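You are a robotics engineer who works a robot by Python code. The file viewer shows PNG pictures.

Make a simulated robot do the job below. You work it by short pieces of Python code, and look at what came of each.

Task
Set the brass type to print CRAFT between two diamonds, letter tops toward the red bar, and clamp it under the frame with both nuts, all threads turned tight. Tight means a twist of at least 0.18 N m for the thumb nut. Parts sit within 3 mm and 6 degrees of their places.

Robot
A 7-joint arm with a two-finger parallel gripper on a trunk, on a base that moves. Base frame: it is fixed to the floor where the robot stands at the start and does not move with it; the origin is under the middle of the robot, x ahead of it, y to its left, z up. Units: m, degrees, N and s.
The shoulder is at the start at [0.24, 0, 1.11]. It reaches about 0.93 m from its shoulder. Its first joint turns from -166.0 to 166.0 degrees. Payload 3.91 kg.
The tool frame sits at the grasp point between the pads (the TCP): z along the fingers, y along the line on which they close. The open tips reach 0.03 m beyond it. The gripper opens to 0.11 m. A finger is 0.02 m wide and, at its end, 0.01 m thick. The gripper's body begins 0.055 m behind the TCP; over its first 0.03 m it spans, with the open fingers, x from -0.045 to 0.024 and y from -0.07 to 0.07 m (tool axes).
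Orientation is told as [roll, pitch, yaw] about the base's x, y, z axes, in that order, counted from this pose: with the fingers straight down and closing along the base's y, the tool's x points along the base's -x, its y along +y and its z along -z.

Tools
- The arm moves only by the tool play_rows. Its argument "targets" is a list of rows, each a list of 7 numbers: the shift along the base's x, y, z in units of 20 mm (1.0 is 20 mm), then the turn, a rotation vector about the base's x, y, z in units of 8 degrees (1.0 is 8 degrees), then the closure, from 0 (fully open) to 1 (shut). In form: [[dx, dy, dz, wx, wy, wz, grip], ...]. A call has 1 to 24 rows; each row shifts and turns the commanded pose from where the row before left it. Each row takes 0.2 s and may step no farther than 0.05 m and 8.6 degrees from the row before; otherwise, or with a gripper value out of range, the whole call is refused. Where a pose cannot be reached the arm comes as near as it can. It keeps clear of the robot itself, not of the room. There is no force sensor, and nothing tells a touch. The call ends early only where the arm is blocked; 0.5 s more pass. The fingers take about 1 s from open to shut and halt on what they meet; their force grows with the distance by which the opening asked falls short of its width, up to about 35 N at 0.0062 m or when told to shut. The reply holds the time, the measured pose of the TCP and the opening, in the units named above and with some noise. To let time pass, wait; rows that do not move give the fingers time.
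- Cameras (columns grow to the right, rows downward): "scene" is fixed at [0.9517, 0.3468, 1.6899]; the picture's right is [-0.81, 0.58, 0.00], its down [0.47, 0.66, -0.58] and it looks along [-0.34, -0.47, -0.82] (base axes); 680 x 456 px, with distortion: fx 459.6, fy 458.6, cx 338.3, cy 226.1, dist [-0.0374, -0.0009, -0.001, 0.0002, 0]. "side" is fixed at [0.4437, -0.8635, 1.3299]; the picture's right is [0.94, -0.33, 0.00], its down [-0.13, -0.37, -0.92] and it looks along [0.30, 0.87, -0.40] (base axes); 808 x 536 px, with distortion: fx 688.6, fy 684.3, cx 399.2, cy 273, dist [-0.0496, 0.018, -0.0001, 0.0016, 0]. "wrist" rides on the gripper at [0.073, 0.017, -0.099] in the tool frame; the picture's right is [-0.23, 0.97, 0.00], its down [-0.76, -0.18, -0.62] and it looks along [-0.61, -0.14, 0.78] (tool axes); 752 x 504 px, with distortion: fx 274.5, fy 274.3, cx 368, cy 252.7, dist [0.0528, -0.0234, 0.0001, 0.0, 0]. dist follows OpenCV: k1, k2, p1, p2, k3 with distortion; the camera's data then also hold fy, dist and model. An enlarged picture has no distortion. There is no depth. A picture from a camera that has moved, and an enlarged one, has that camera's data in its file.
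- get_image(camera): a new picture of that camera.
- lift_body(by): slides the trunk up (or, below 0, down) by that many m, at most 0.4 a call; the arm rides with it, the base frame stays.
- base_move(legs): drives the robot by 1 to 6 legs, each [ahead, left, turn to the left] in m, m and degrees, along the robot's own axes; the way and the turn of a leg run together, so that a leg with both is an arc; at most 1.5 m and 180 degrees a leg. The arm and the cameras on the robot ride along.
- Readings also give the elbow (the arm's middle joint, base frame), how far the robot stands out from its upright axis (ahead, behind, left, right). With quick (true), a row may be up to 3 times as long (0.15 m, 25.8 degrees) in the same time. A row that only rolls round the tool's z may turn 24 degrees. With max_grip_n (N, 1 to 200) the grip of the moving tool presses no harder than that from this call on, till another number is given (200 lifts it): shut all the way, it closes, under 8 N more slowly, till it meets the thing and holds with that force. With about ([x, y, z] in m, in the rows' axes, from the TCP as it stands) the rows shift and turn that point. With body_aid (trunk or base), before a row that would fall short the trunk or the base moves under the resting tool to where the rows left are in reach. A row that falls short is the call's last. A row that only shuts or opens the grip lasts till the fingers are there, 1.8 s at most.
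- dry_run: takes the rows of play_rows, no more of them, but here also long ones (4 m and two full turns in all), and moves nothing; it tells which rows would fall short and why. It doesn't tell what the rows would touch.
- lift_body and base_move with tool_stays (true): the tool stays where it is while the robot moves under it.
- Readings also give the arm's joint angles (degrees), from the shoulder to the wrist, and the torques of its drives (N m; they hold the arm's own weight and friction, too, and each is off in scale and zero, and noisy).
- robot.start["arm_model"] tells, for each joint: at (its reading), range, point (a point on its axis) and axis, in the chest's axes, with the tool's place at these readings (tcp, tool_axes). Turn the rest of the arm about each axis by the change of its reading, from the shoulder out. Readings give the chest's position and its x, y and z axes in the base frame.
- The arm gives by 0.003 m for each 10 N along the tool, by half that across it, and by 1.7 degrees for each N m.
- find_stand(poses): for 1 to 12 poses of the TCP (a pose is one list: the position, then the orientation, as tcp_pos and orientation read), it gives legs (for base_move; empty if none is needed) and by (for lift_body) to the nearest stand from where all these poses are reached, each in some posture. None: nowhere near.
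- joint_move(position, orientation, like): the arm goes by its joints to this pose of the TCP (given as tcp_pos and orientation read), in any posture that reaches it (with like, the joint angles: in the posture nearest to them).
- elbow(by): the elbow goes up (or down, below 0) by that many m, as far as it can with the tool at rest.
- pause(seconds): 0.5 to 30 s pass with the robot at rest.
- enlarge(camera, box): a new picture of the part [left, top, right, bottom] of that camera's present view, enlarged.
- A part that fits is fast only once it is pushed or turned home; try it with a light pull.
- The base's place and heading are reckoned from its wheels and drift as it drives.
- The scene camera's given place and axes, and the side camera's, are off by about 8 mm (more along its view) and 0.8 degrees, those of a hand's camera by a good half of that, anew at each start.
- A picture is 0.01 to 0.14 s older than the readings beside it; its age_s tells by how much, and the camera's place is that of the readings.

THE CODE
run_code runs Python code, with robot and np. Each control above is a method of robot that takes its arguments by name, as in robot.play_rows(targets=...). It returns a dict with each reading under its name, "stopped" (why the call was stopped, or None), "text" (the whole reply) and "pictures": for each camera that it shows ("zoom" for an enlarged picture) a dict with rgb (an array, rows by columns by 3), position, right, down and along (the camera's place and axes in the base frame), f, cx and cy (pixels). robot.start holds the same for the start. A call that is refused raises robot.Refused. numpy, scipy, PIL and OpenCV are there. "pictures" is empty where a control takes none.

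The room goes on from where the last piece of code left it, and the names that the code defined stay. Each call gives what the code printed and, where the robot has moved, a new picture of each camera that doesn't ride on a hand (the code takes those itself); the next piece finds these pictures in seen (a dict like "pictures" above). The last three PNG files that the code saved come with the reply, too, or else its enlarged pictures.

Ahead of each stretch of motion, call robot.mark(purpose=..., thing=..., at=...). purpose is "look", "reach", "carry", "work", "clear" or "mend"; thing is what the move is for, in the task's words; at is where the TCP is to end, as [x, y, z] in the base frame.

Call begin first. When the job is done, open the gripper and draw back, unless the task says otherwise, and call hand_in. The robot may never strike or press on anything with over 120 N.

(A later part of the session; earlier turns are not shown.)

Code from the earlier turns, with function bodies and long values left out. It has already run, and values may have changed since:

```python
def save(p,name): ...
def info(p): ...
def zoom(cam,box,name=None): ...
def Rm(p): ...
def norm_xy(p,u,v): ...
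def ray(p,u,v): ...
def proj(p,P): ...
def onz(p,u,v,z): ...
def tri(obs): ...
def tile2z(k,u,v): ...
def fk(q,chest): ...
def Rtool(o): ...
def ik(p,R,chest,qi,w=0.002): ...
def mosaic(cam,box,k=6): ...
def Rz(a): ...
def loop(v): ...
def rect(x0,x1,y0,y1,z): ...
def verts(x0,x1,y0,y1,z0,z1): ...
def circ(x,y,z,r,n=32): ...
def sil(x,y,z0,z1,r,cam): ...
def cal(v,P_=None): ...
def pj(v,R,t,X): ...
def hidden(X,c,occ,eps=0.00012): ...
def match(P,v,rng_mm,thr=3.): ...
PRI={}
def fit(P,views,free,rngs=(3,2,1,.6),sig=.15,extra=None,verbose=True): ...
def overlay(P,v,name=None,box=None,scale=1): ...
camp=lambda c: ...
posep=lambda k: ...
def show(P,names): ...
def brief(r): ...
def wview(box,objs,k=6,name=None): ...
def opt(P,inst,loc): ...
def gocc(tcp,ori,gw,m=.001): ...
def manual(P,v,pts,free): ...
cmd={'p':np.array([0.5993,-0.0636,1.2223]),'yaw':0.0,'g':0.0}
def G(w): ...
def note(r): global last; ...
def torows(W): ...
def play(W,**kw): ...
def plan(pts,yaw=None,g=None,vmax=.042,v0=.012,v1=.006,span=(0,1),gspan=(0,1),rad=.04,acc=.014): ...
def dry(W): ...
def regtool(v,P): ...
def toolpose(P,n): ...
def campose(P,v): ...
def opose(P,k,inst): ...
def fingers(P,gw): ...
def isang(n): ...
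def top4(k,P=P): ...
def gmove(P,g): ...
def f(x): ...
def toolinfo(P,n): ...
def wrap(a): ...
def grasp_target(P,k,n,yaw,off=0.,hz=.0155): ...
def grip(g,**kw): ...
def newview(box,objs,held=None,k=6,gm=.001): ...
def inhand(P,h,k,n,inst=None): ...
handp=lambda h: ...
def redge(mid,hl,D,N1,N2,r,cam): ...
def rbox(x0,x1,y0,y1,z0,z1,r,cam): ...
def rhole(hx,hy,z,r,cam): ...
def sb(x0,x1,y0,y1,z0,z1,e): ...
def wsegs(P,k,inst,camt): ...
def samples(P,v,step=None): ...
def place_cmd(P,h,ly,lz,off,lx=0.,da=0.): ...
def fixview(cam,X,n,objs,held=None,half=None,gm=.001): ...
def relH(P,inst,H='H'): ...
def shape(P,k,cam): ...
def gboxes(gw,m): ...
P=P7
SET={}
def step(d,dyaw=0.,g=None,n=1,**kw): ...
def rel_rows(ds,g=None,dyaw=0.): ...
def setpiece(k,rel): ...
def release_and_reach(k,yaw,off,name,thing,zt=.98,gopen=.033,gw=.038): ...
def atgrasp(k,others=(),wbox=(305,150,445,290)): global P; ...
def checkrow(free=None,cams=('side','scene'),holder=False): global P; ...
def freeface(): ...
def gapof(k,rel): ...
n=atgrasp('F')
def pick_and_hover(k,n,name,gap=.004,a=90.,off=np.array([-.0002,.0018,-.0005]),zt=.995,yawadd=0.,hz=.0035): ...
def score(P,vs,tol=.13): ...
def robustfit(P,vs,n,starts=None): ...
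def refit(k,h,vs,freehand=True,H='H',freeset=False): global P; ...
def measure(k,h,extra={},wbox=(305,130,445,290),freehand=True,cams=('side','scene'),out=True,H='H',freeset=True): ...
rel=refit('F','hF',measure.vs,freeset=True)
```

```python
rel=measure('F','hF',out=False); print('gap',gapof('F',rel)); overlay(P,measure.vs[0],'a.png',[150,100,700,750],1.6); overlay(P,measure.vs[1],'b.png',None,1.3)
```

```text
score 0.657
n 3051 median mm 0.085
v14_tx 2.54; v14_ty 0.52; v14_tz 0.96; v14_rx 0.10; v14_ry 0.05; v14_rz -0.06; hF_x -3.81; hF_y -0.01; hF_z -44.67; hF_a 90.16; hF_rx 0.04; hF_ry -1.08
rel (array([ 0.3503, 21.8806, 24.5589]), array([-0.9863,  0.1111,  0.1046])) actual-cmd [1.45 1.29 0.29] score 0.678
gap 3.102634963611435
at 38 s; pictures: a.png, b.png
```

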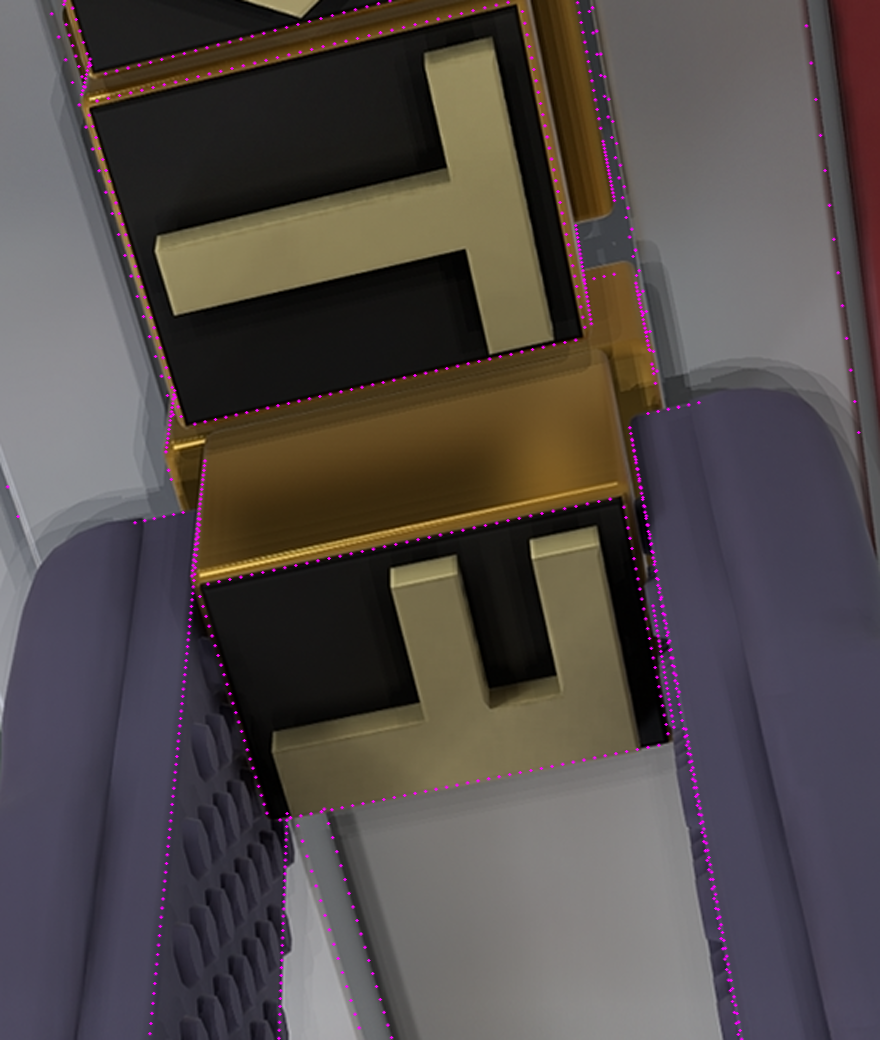

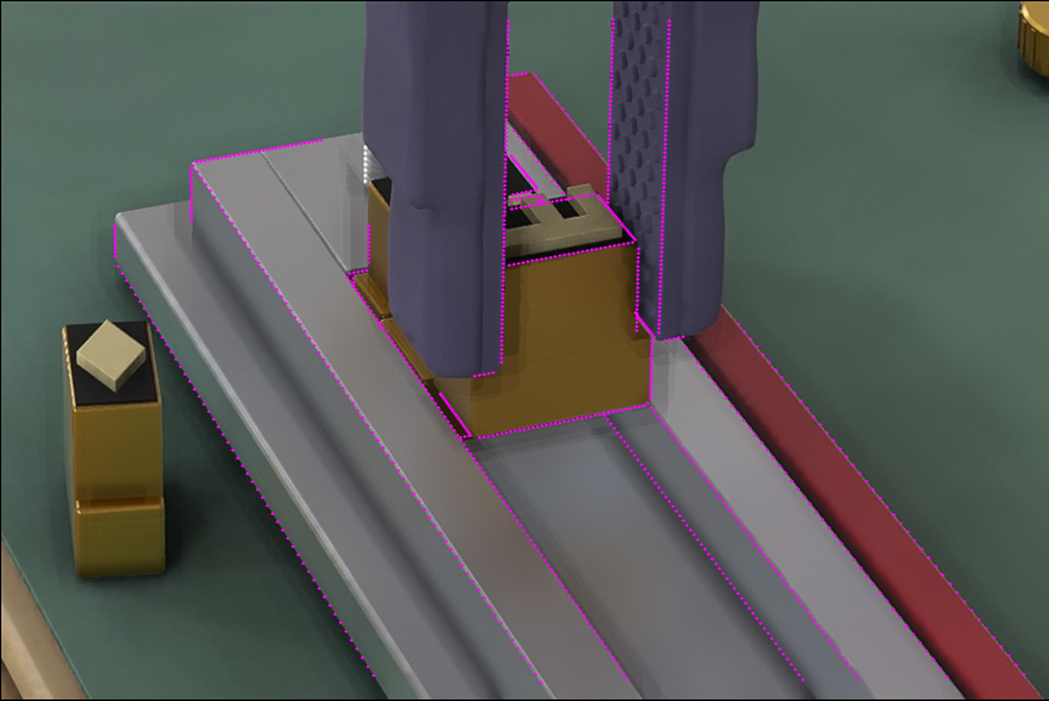

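```python
def insert(k,h,rel,zend=13.2,leave=.4):
    dx=-rel[0][0]*.85; dz=zend-rel[0][2]; gp=gapof(k,rel); z1=min(-1.,P['H_zt']*1000-rel[0][2]-.8)
    play(rel_rows([(dx,0,z1),(dx,0,z1-3),(dx,max(gp-leave,0)*.5,dz+2.5),(dx,max(gp-leave,0),dz)]))
    rel=measure(k,h,out=False); print('gap',gapof(k,rel)); return rel
rel=insert('F','hF',rel)
overlay(P,measure.vs[0],'a.png',[150,100,700,750],1.6)
```

```text
t 38.8 tcp [0.7001, -0.237, 0.9381] d [-0.6  0.6 -0.3] ori [-0.1, 0.1, -90.0] yawcmd -90.21 w 0.0229 q [89.3, 97.2, -87.6, 128.0, -82.9, 87.4, -51.2] tq [1.26, 12.08, 7.93, -0.89, 0.1, 0.17, -0.04] chz 1.1092  
score 0.673
n 2984 median mm 0.087
v15_tx 1.26; v15_ty -0.30; v15_tz 1.00; v15_rx 0.07; v15_ry 0.06; v15_rz -0.09; hF_x -4.12; hF_y -0.01; hF_z -44.55; hF_a 90.06; hF_rx 0.04; hF_ry -0.49
rel (array([-0.4852, 23.2336, 13.9209]), array([-0.4496,  0.0673, -0.0031])) actual-cmd [ 0.89 -0.33  0.9 ] score 0.68
gap 1.7999142255130556
at 39 s; pictures: scene, side, a.png
```

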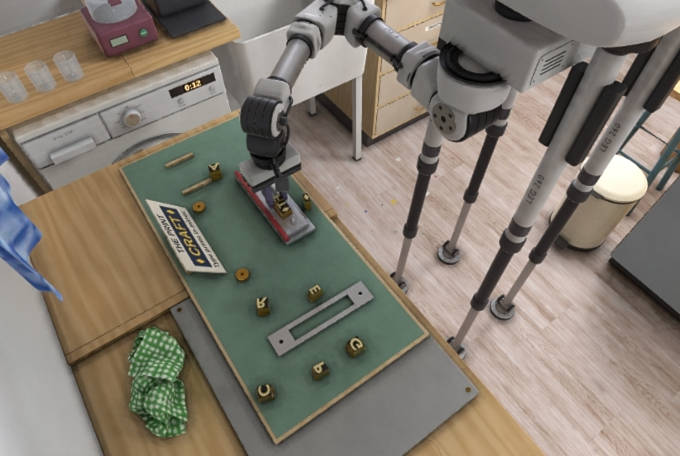

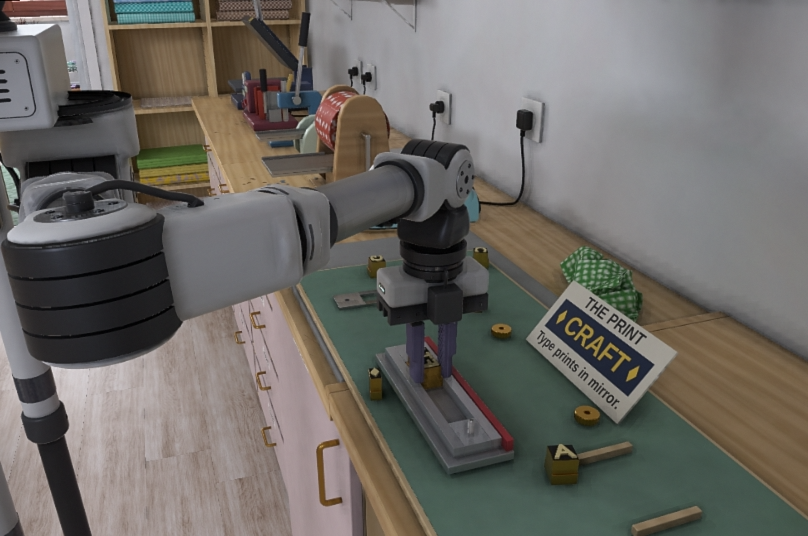

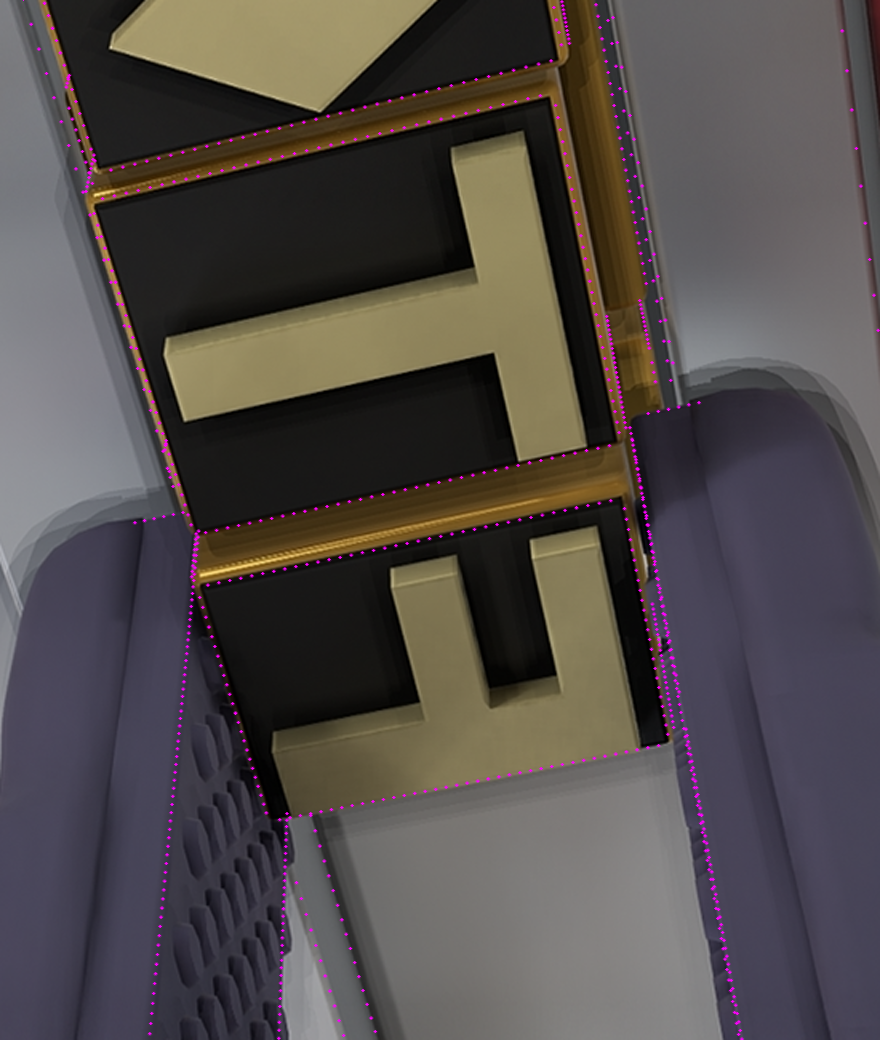

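```python
def rowslack():
    return (P['H_sl']/2-freeface()-sum(P[k+'_w'] for k in SET))*1000+.2
def seat(k,h,rel,extra=.15):
    dy=gapof(k,rel)+max(rowslack(),0)*.8+extra; dz=12.55-rel[0][2]; dx=-rel[0][0]*.8
    print('seat',dx,dy,dz)
    play(rel_rows([(dx,dy*.7,dz*.3),(dx,dy,dz*.6),(dx,dy,dz-.35)]))
    rel=measure(k,h,out=False); print('gap',gapof(k,rel),'rowslack',rowslack()); return rel
rel=seat('F','hF',rel)
overlay(P,measure.vs[0],'a.png',[150,50,700,700],1.6)
```

```text
seat 0.38817035995633736 2.3296154259876314 -1.3708715879878248
t 39.6 tcp [0.7004, -0.2372, 0.937] d [-0.7 -2.   0.3] ori [0.0, -0.2, -89.9] yawcmd -90.21 w 0.0229 q [89.1, 97.2, -87.8, 128.2, -83.2, 87.4, -50.7] tq [-0.5, 10.48, 6.9, -0.04, 0.74, -0.35, -0.09] chz 1.1093  
score 0.63
n 2974 median mm 0.091
v16_tx 1.13; v16_ty 1.13; v16_tz 0.65; v16_rx 0.10; v16_ry 0.10; v16_rz -0.13; hF_x -4.32; hF_y 0.01; hF_z -44.49; hF_a 90.09; hF_rx 0.01; hF_ry -0.28
rel (array([-0.4807, 24.9174, 12.2073]), array([-0.4467,  0.0663, -0.0271])) actual-cmd [ 0.46 -1.02  0.86] score 0.652
gap -0.0991039746774307 rowslack 0.6898031045148105
at 40 s; pictures: scene, side, a.png
```

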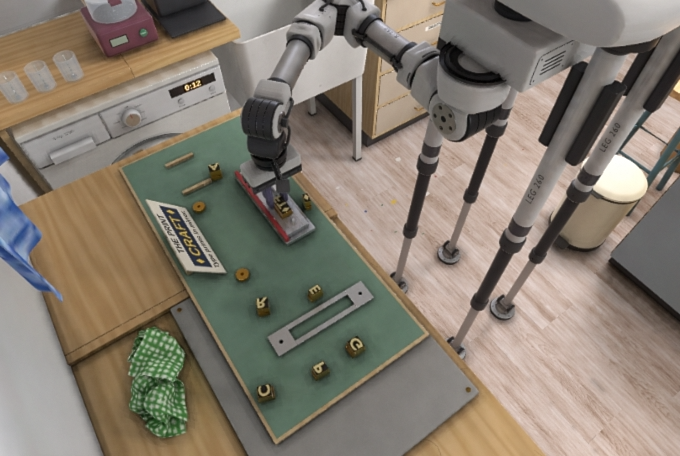

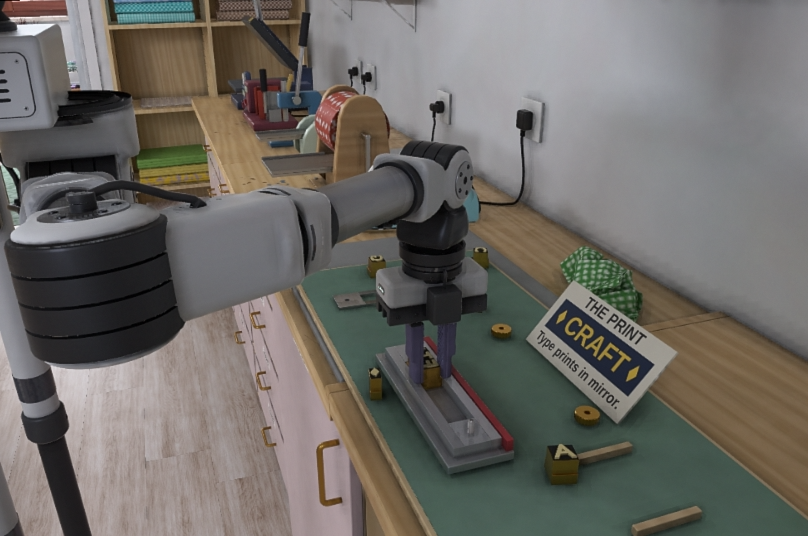

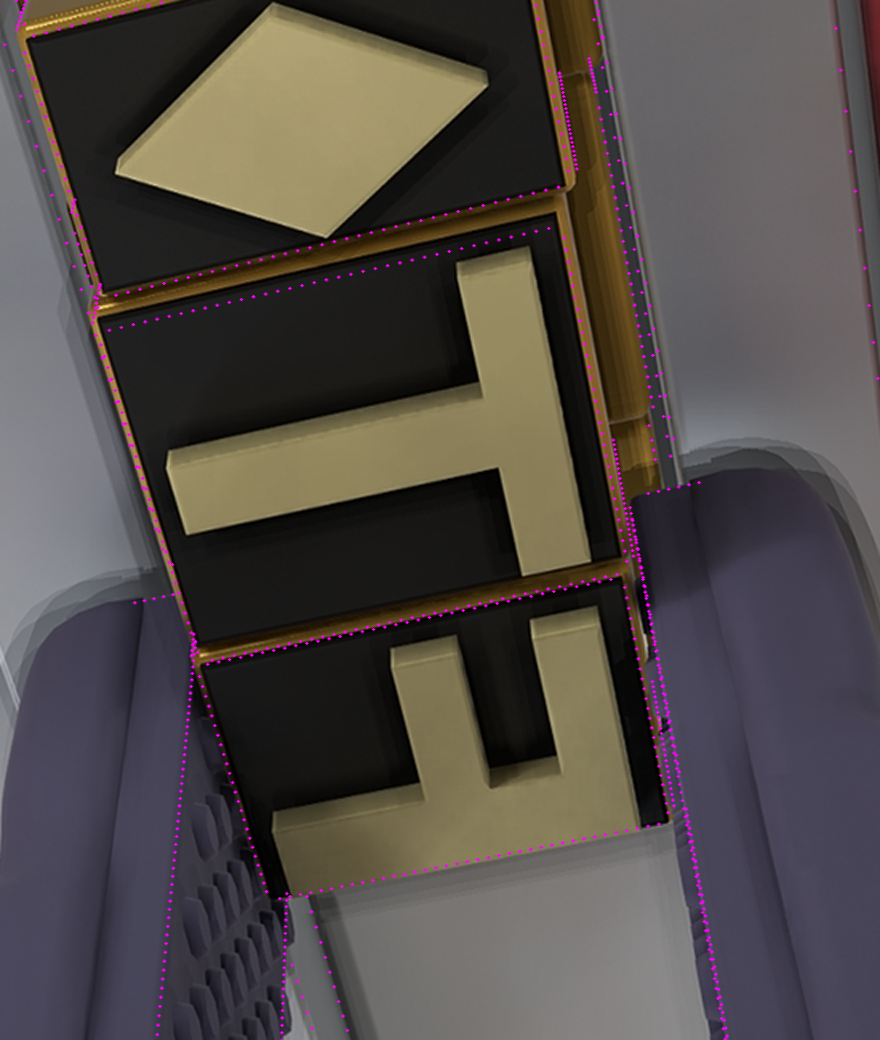

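```python
setpiece('F',rel); P['sT_y']+=.0006
OFF=np.array([.0004,.0012,.0002])
release_and_reach('A',P['A_a']-90,-.0003,'letter A','letter F')
atgrasp.side=False
n=atgrasp('A'); checkrow(holder=True); overlay(P,checkrow.vs[0],'b.png'); overlay(P,checkrow.vs[1],'c.png',None,1.4)
```

```text
t 40.4 tcp [0.7002, -0.2343, 0.9358] d [-0.9  0.9 -0.9] ori [0.0, -0.2, -89.9] yawcmd -90.21 w 0.0325 q [88.8, 97.2, -88.0, 128.3, -83.3, 87.3, -50.4] tq [1.48, 11.86, 7.85, -1.28, -0.07, -0.02, -0.08] chz 1.1092  
14 every row is in reach
t 43.7 tcp [0.7703, -0.4069, 0.9257] d [ 0.7  0.5 -0.4] ori [0.3, -0.1, -15.3] yawcmd -15.67 w 0.0377 q [87.5, 90.6, -87.3, 97.6, -88.9, 92.4, -154.3] tq [0.99, 16.12, 9.42, 0.03, -0.1, 0.02, -0.02] chz 1.1092  
n 697 median mm 0.057
tip centre in piece frame [-0.35 -1.82 20.75] tool [  0.21  -0.15 -15.33] dyaw 0.34 actual-cmd [ 1.69  0.38 -0.55]
n 2969 median mm 0.074
D2 [ 0.61 58.68 12.55] [0.   0.   0.92]
T [-0.13 42.65 12.55] [ 0.    0.   -0.18]
F [-0.65 24.46 12.55] [ 0.    0.   -1.01]
H_x 701.99; H_y -256.95; H_a -0.01
at 44 s; pictures: scene, side, a.png, b.png, c.png
```

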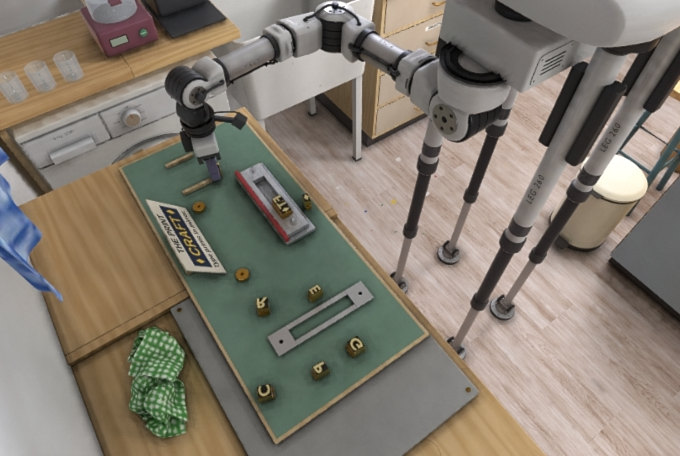

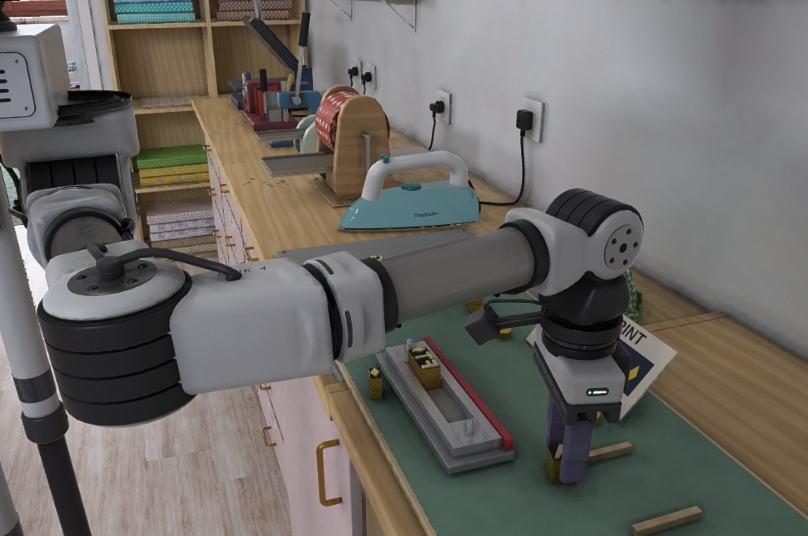

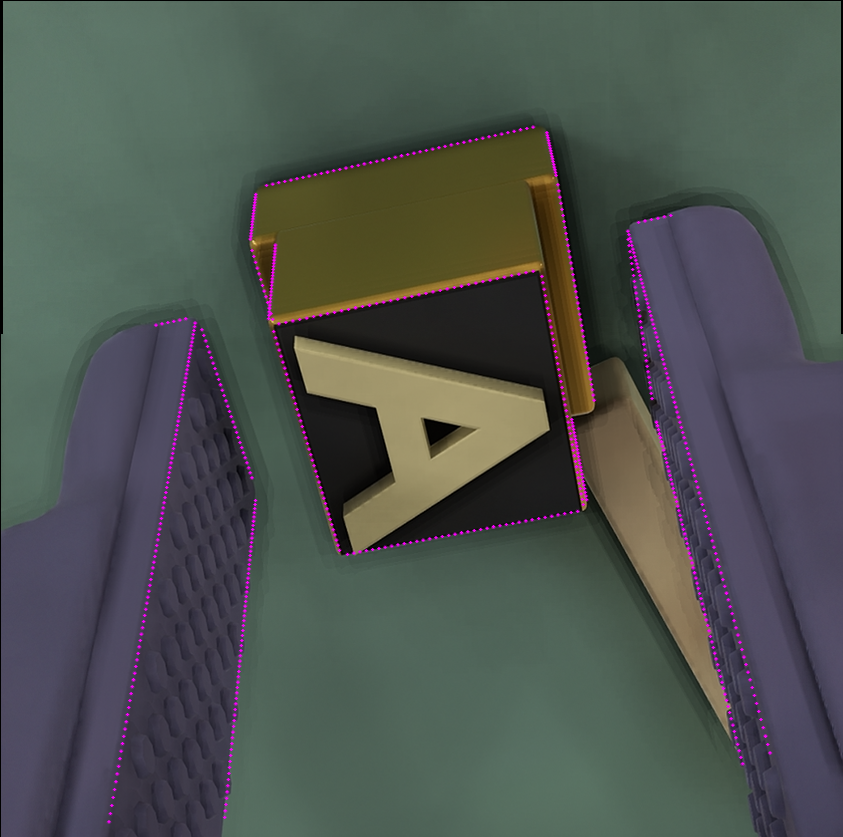

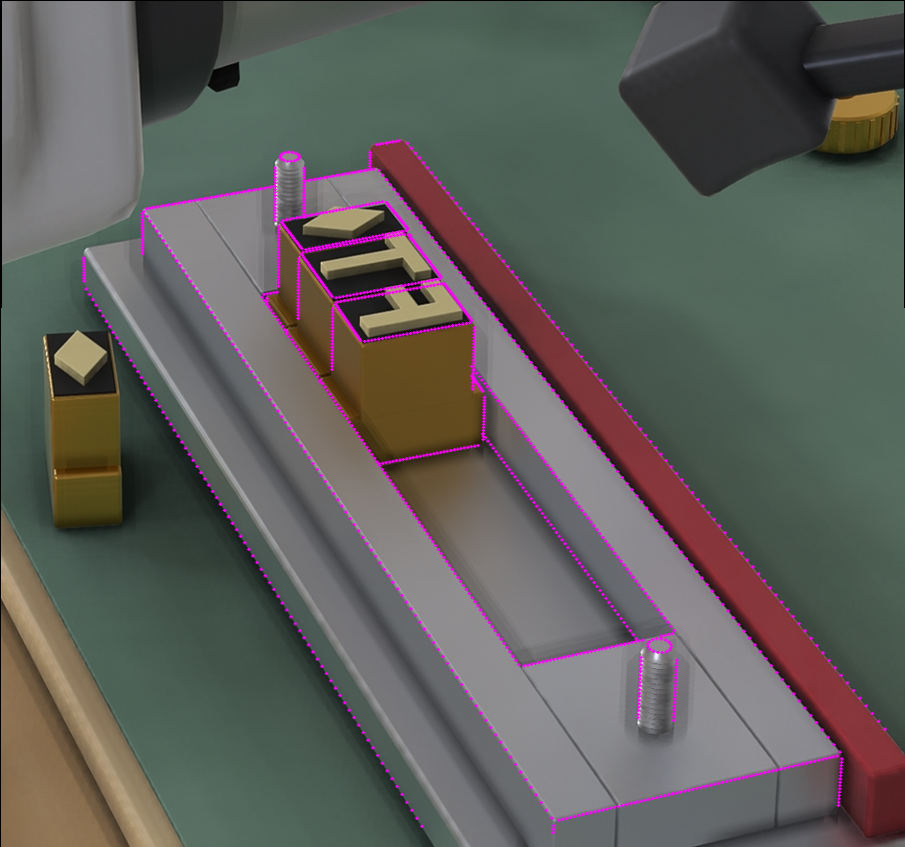

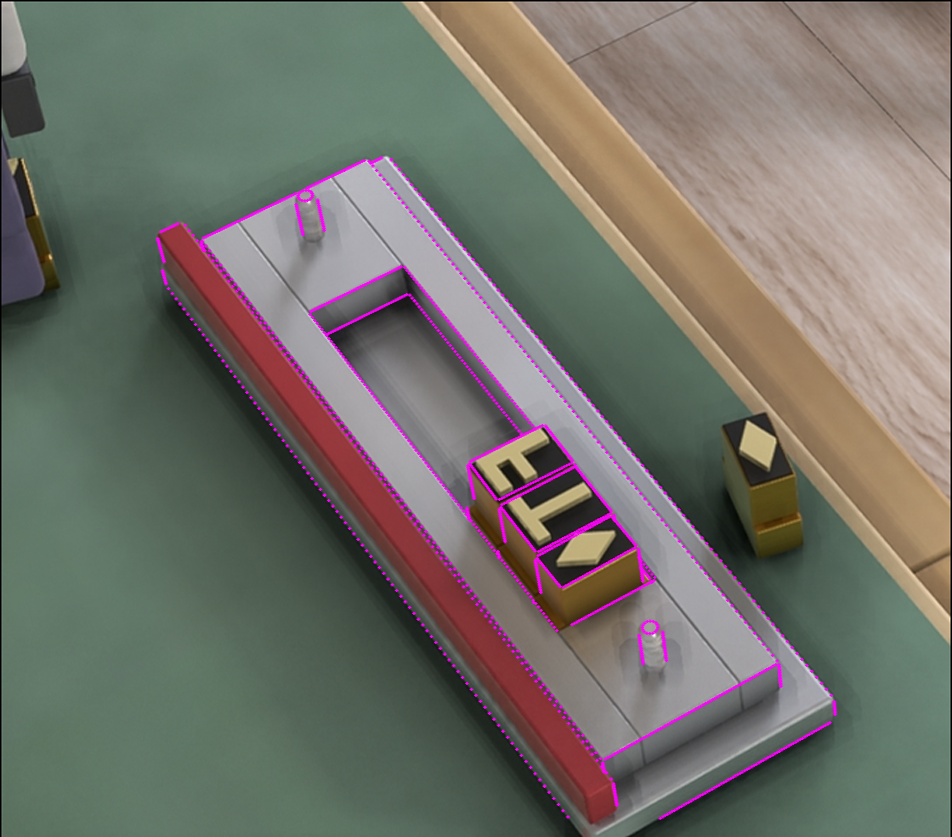

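```python
ly=pick_and_hover('A',n,'letter A',off=np.array([.001,.0018,.0003]),gap=.0035,hz=.003,yawadd=-.3)
rel=measure('A','hA'); print('gap',gapof('A',rel))
for k,s in SET.items(): print(k,*[np.round(a,2) for a in relH(P,s)])
```

```text
t 45.0 tcp [0.7704, -0.4064, 0.9259] d [ 0.8  1.  -0.2] ori [-0.2, 0.0, -15.5] yawcmd -15.67 w 0.0228 q [87.4, 90.7, -87.4, 97.7, -89.0, 92.5, -154.1] tq [1.67, 15.65, 9.18, -0.2, -0.03, 0.01, -0.07] chz 1.1092  
14 every row is in reach ly 0.0007278736982670123
t 48.2 tcp [0.7012, -0.2586, 0.9512] d [ 0.3  1.3 -1. ] ori [0.0, -0.1, -90.1] yawcmd -90.11 w 0.0228 q [91.1, 97.5, -85.8, 126.0, -81.5, 89.1, -54.8] tq [0.89, 12.53, 8.39, -0.98, -0.13, -0.04, 0.0] chz 1.1093  
score 0.676
n 3226 median mm 0.071
v18_tx 0.76; v18_ty -0.23; v18_tz 1.42; v18_rx 0.01; v18_ry 0.03; v18_rz -0.05; hA_x -1.57; hA_y 0.07; hA_z -45.25; hA_a 89.75; hA_rx 0.06; hA_ry -0.04
rel (array([-0.3059,  0.2705, 26.9481]), array([-0.1505,  0.0489, -0.3592])) actual-cmd [0.8  1.73 0.82] score 0.706
gap 4.502618584893057
D2 [ 0.67 58.73 12.55] [0.   0.   0.86]
T [-0.1  42.7  12.55] [ 0.    0.   -0.28]
F [-0.27 25.   12.55] [ 0.    0.   -0.88]
at 48 s; pictures: scene, side, a.png, b.png, c.png
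```

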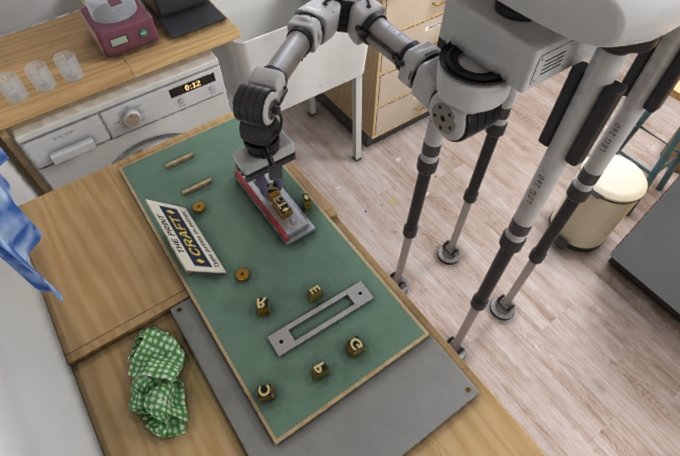

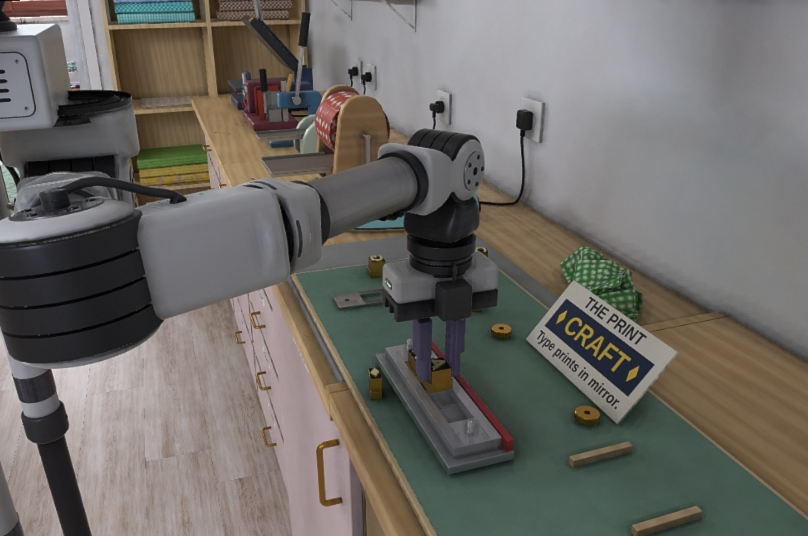

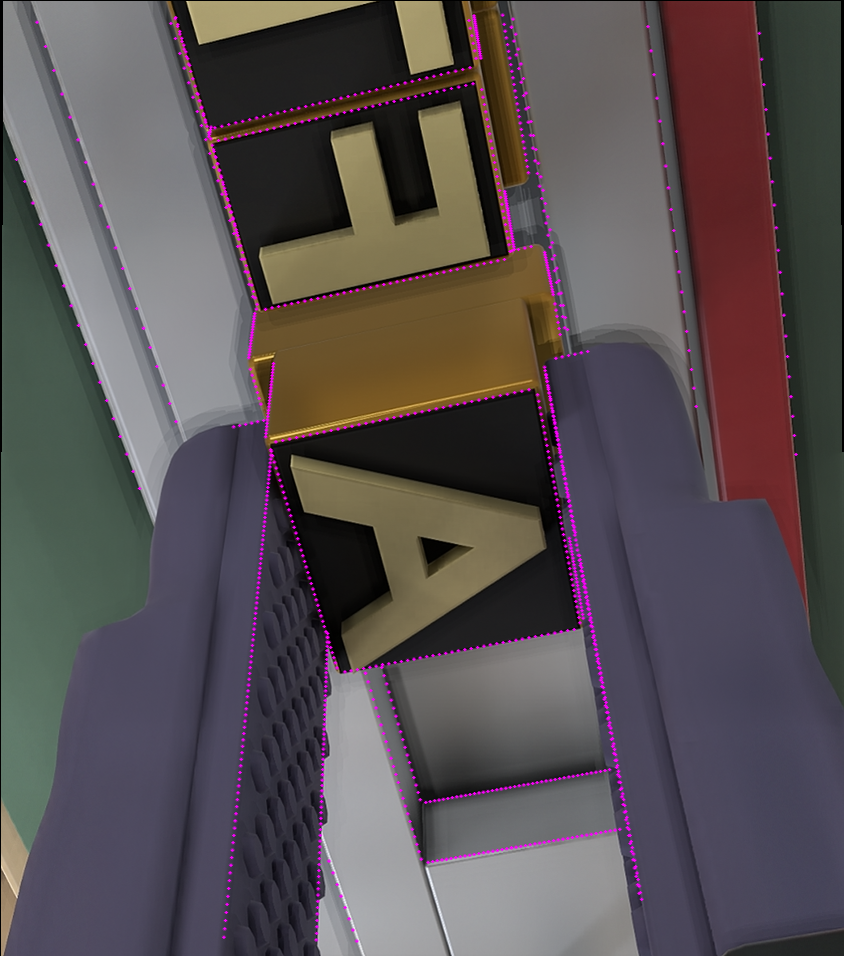

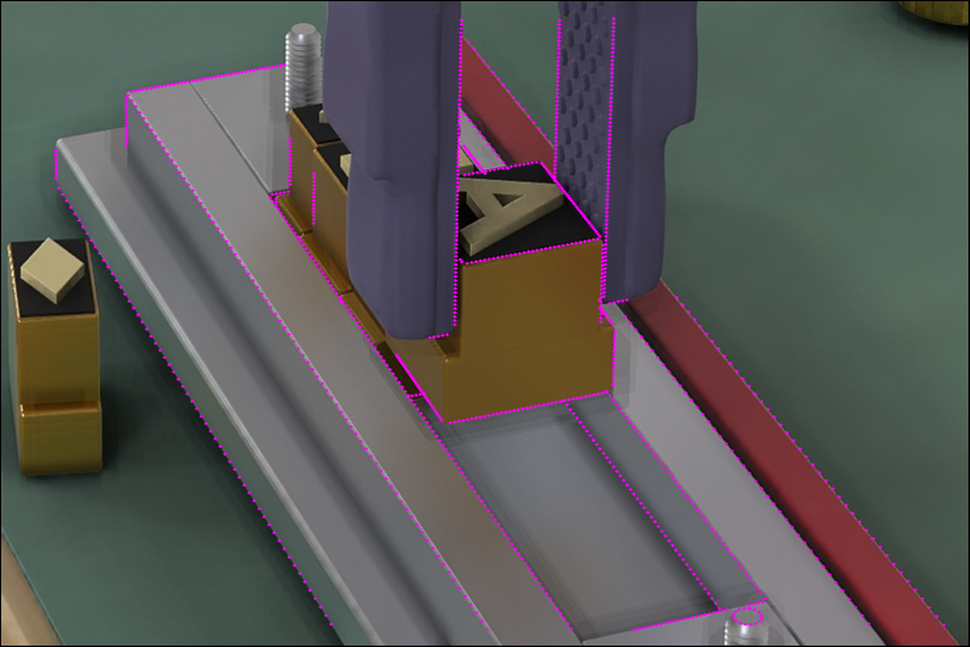

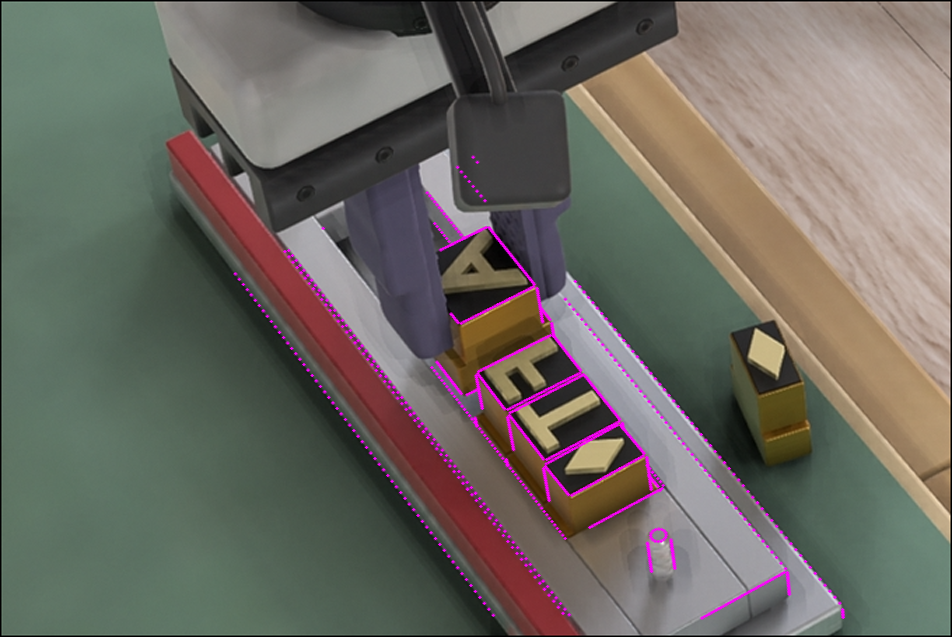

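```python
rel=insert('A','hA',rel,zend=13.0,leave=-.3)
overlay(P,measure.vs[0],'a.png',[150,50,700,700],1.6)
```

```text
t 49.3 tcp [0.7014, -0.2545, 0.9373] d [ 0.2  0.6 -0.9] ori [0.1, -0.2, -90.1] yawcmd -90.11 w 0.0228 q [90.6, 96.7, -87.6, 126.6, -83.3, 88.0, -53.9] tq [0.4, 12.17, 8.42, -1.09, 0.21, -0.26, -0.07] chz 1.1093  
score 0.668
n 3114 median mm 0.075
v19_tx 0.67; v19_ty 0.45; v19_tz 1.08; v19_rx 0.10; v19_ry 0.10; v19_rz -0.06; hA_x -1.57; hA_y 0.07; hA_z -45.23; hA_a 89.77; hA_rx 0.03; hA_ry 0.01
rel (array([-0.0827,  4.48  , 13.0755]), array([-0.0855,  0.0484, -0.3447])) actual-cmd [0.74 1.13 0.87] score 0.691
gap 0.5564099174626627
at 49 s; pictures: scene, side, a.png
```

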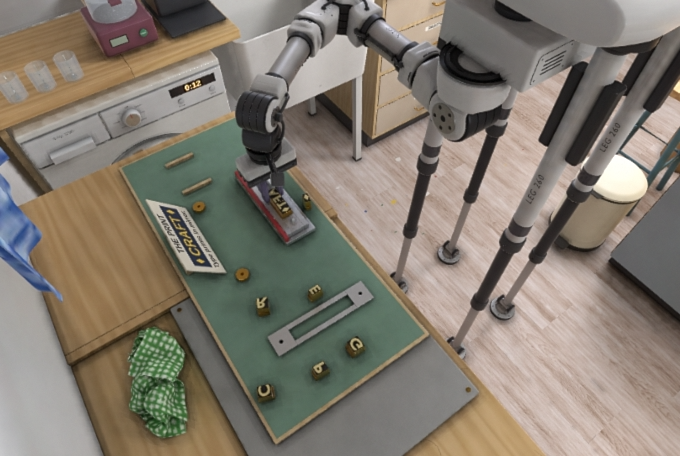

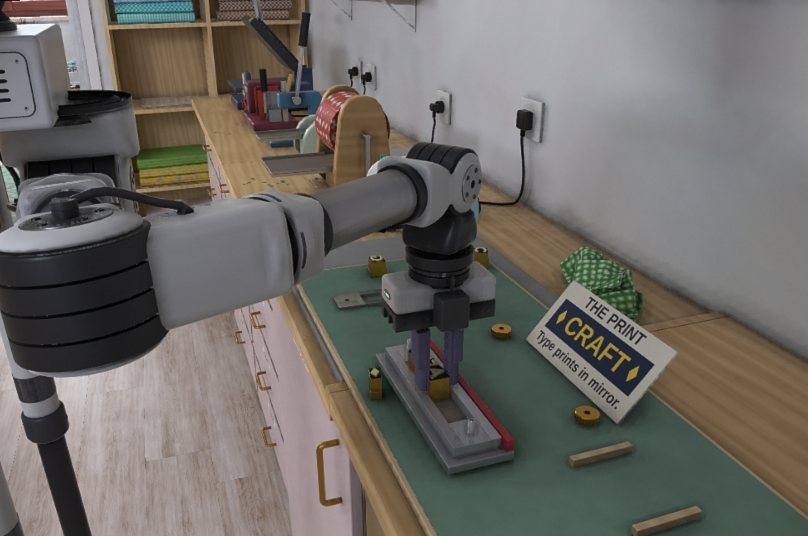

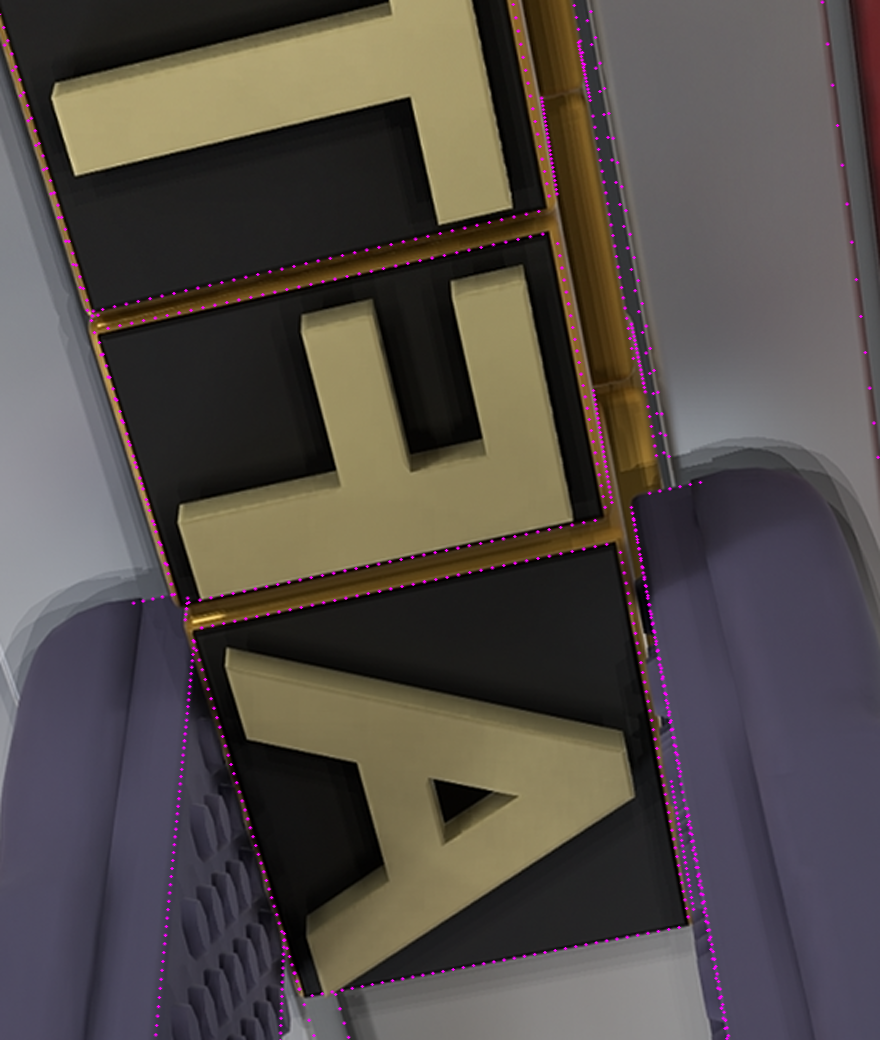

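```python
play(rel_rows([(0,.7,-.2),(0,.7,-.8)]))
rel=measure('A','hA',out=False,wbox=(295,60,445,290)); print('gap',gapof('A',rel),rowslack())
for k,s in SET.items(): print(k,*[np.round(a,2) for a in relH(P,s)])
overlay(P,measure.vs[0],'a.png',[50,50,750,1150],1.3)
```

```text
t 50.0 tcp [0.701, -0.2545, 0.9371] d [-0.2 -0.1 -0.3] ori [0.1, -0.2, -90.1] yawcmd -90.11 w 0.0228 q [90.7, 96.7, -87.6, 126.8, -83.4, 88.0, -53.8] tq [0.75, 11.83, 8.08, 0.06, 0.53, -0.09, -0.07] chz 1.1093  
score 0.663
n 3490 median mm 0.084
v20_tx 1.14; v20_ty 0.84; v20_tz 1.58; v20_rx -0.05; v20_ry 0.14; v20_rz -0.03; hA_x -1.63; hA_y 0.07; hA_z -45.23; hA_a 89.72; hA_rx 0.05; hA_ry 0.17
rel (array([-0.1042,  4.5913, 12.4413]), array([-0.1315,  0.0597, -0.4045])) actual-cmd [0.75 0.64 1.04] score 0.675
gap 0.5850911019589979 0.10250173121311001
D2 [ 0.63 58.85 12.55] [0.   0.   0.61]
T [-0.07 42.85 12.55] [ 0.    0.   -0.36]
F [-0.22 25.41 12.55] [ 0.    0.   -0.61]
at 50 s; pictures: scene, side, a.png
```

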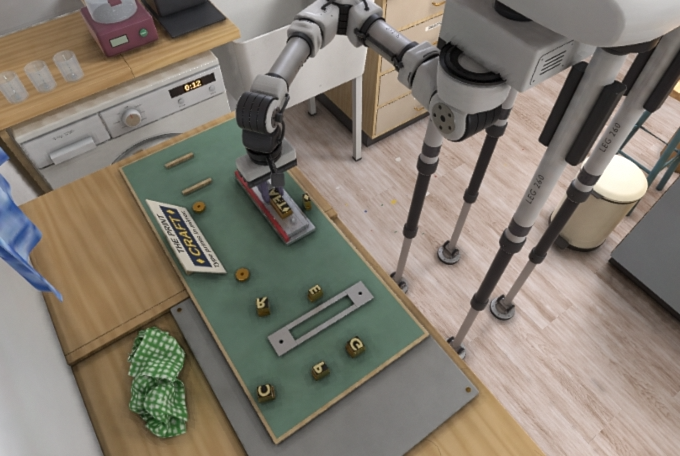

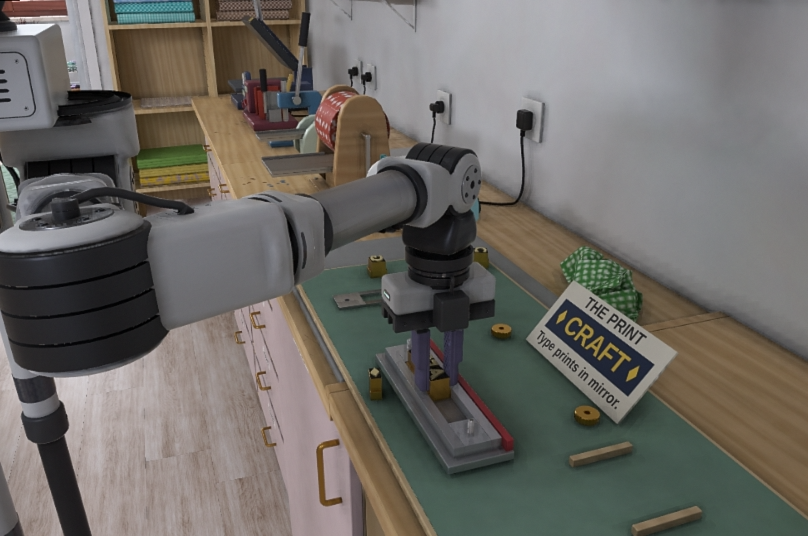

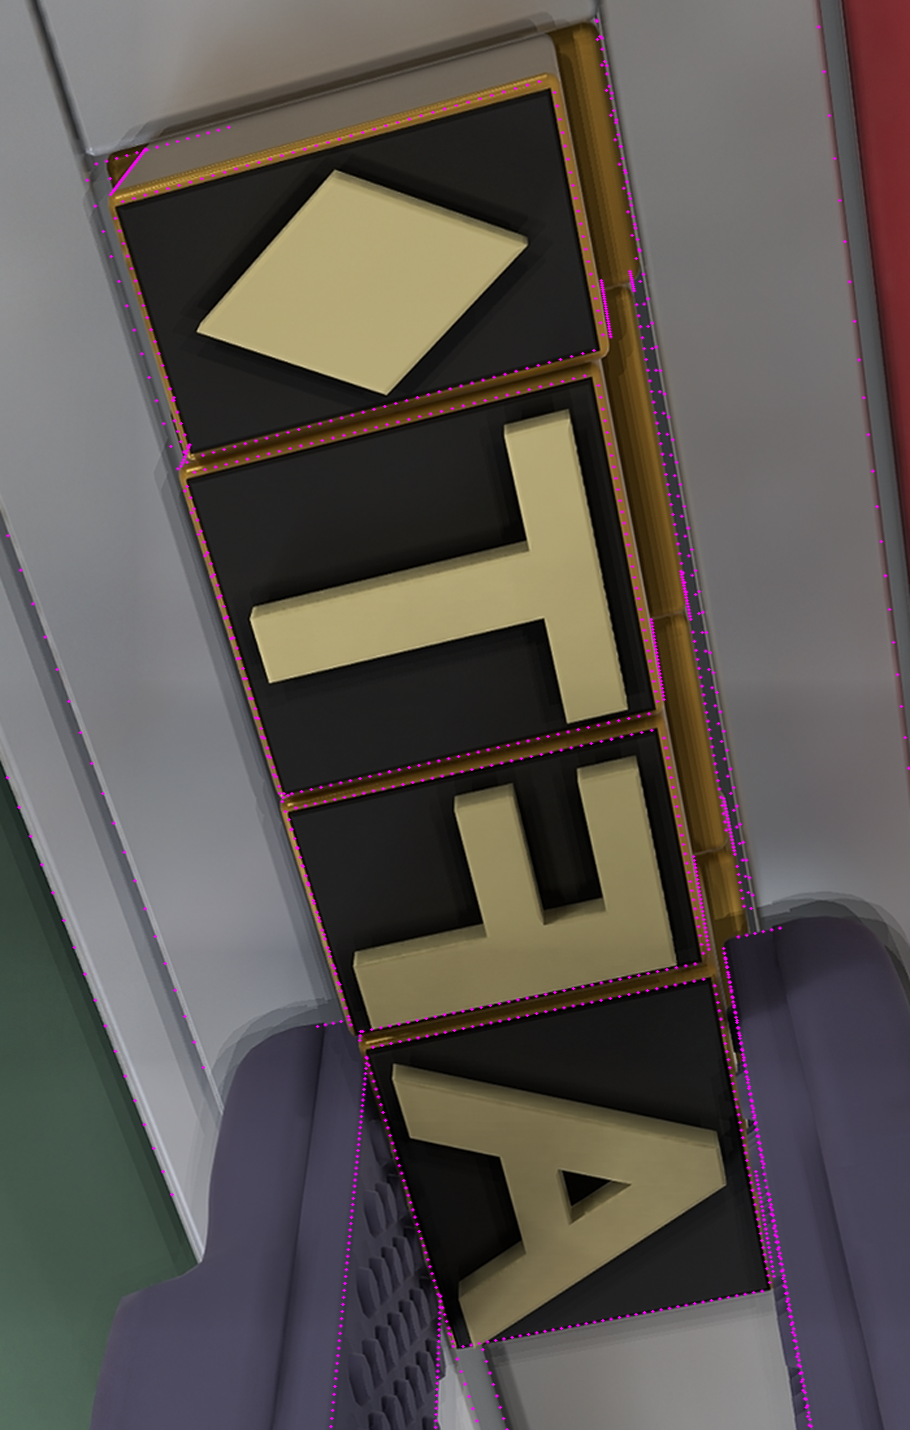

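```python
setpiece('A',rel)
OFF=np.array([.0004,.0007,.0000])
release_and_reach('R',P['R_a']-90,-.0012,'letter R','letter A')
atgrasp.side=True
n=atgrasp('R')
```

```text
t 50.7 tcp [0.6999, -0.2522, 0.9391] d [-1.3  2.2  1.7] ori [0.1, -0.2, -90.0] yawcmd -90.11 w 0.0326 q [90.6, 96.7, -87.6, 126.9, -83.4, 87.9, -53.6] tq [1.64, 11.76, 8.08, -1.32, -0.03, 0.04, -0.07] chz 1.1093  
13 every row is in reach
t 53.8 tcp [0.8469, -0.0455, 0.9241] d [-1.3  1.1 -2.2] ori [-0.1, 0.1, -23.7] yawcmd -23.79 w 0.0377 q [49.0, 94.4, -90.3, 105.6, -85.7, 88.8, -99.7] tq [1.26, 15.12, 9.35, -0.42, -0.15, 0.0, 0.0] chz 1.1094  
n 909 median mm 0.088
tip centre in piece frame [-0.47  0.6  21.07] tool [ -0.16  -0.1  -23.73] dyaw 0.06 actual-cmd [-1.45  1.07 -0.43]
at 54 s; pictures: scene, side, a.png, b.png
```

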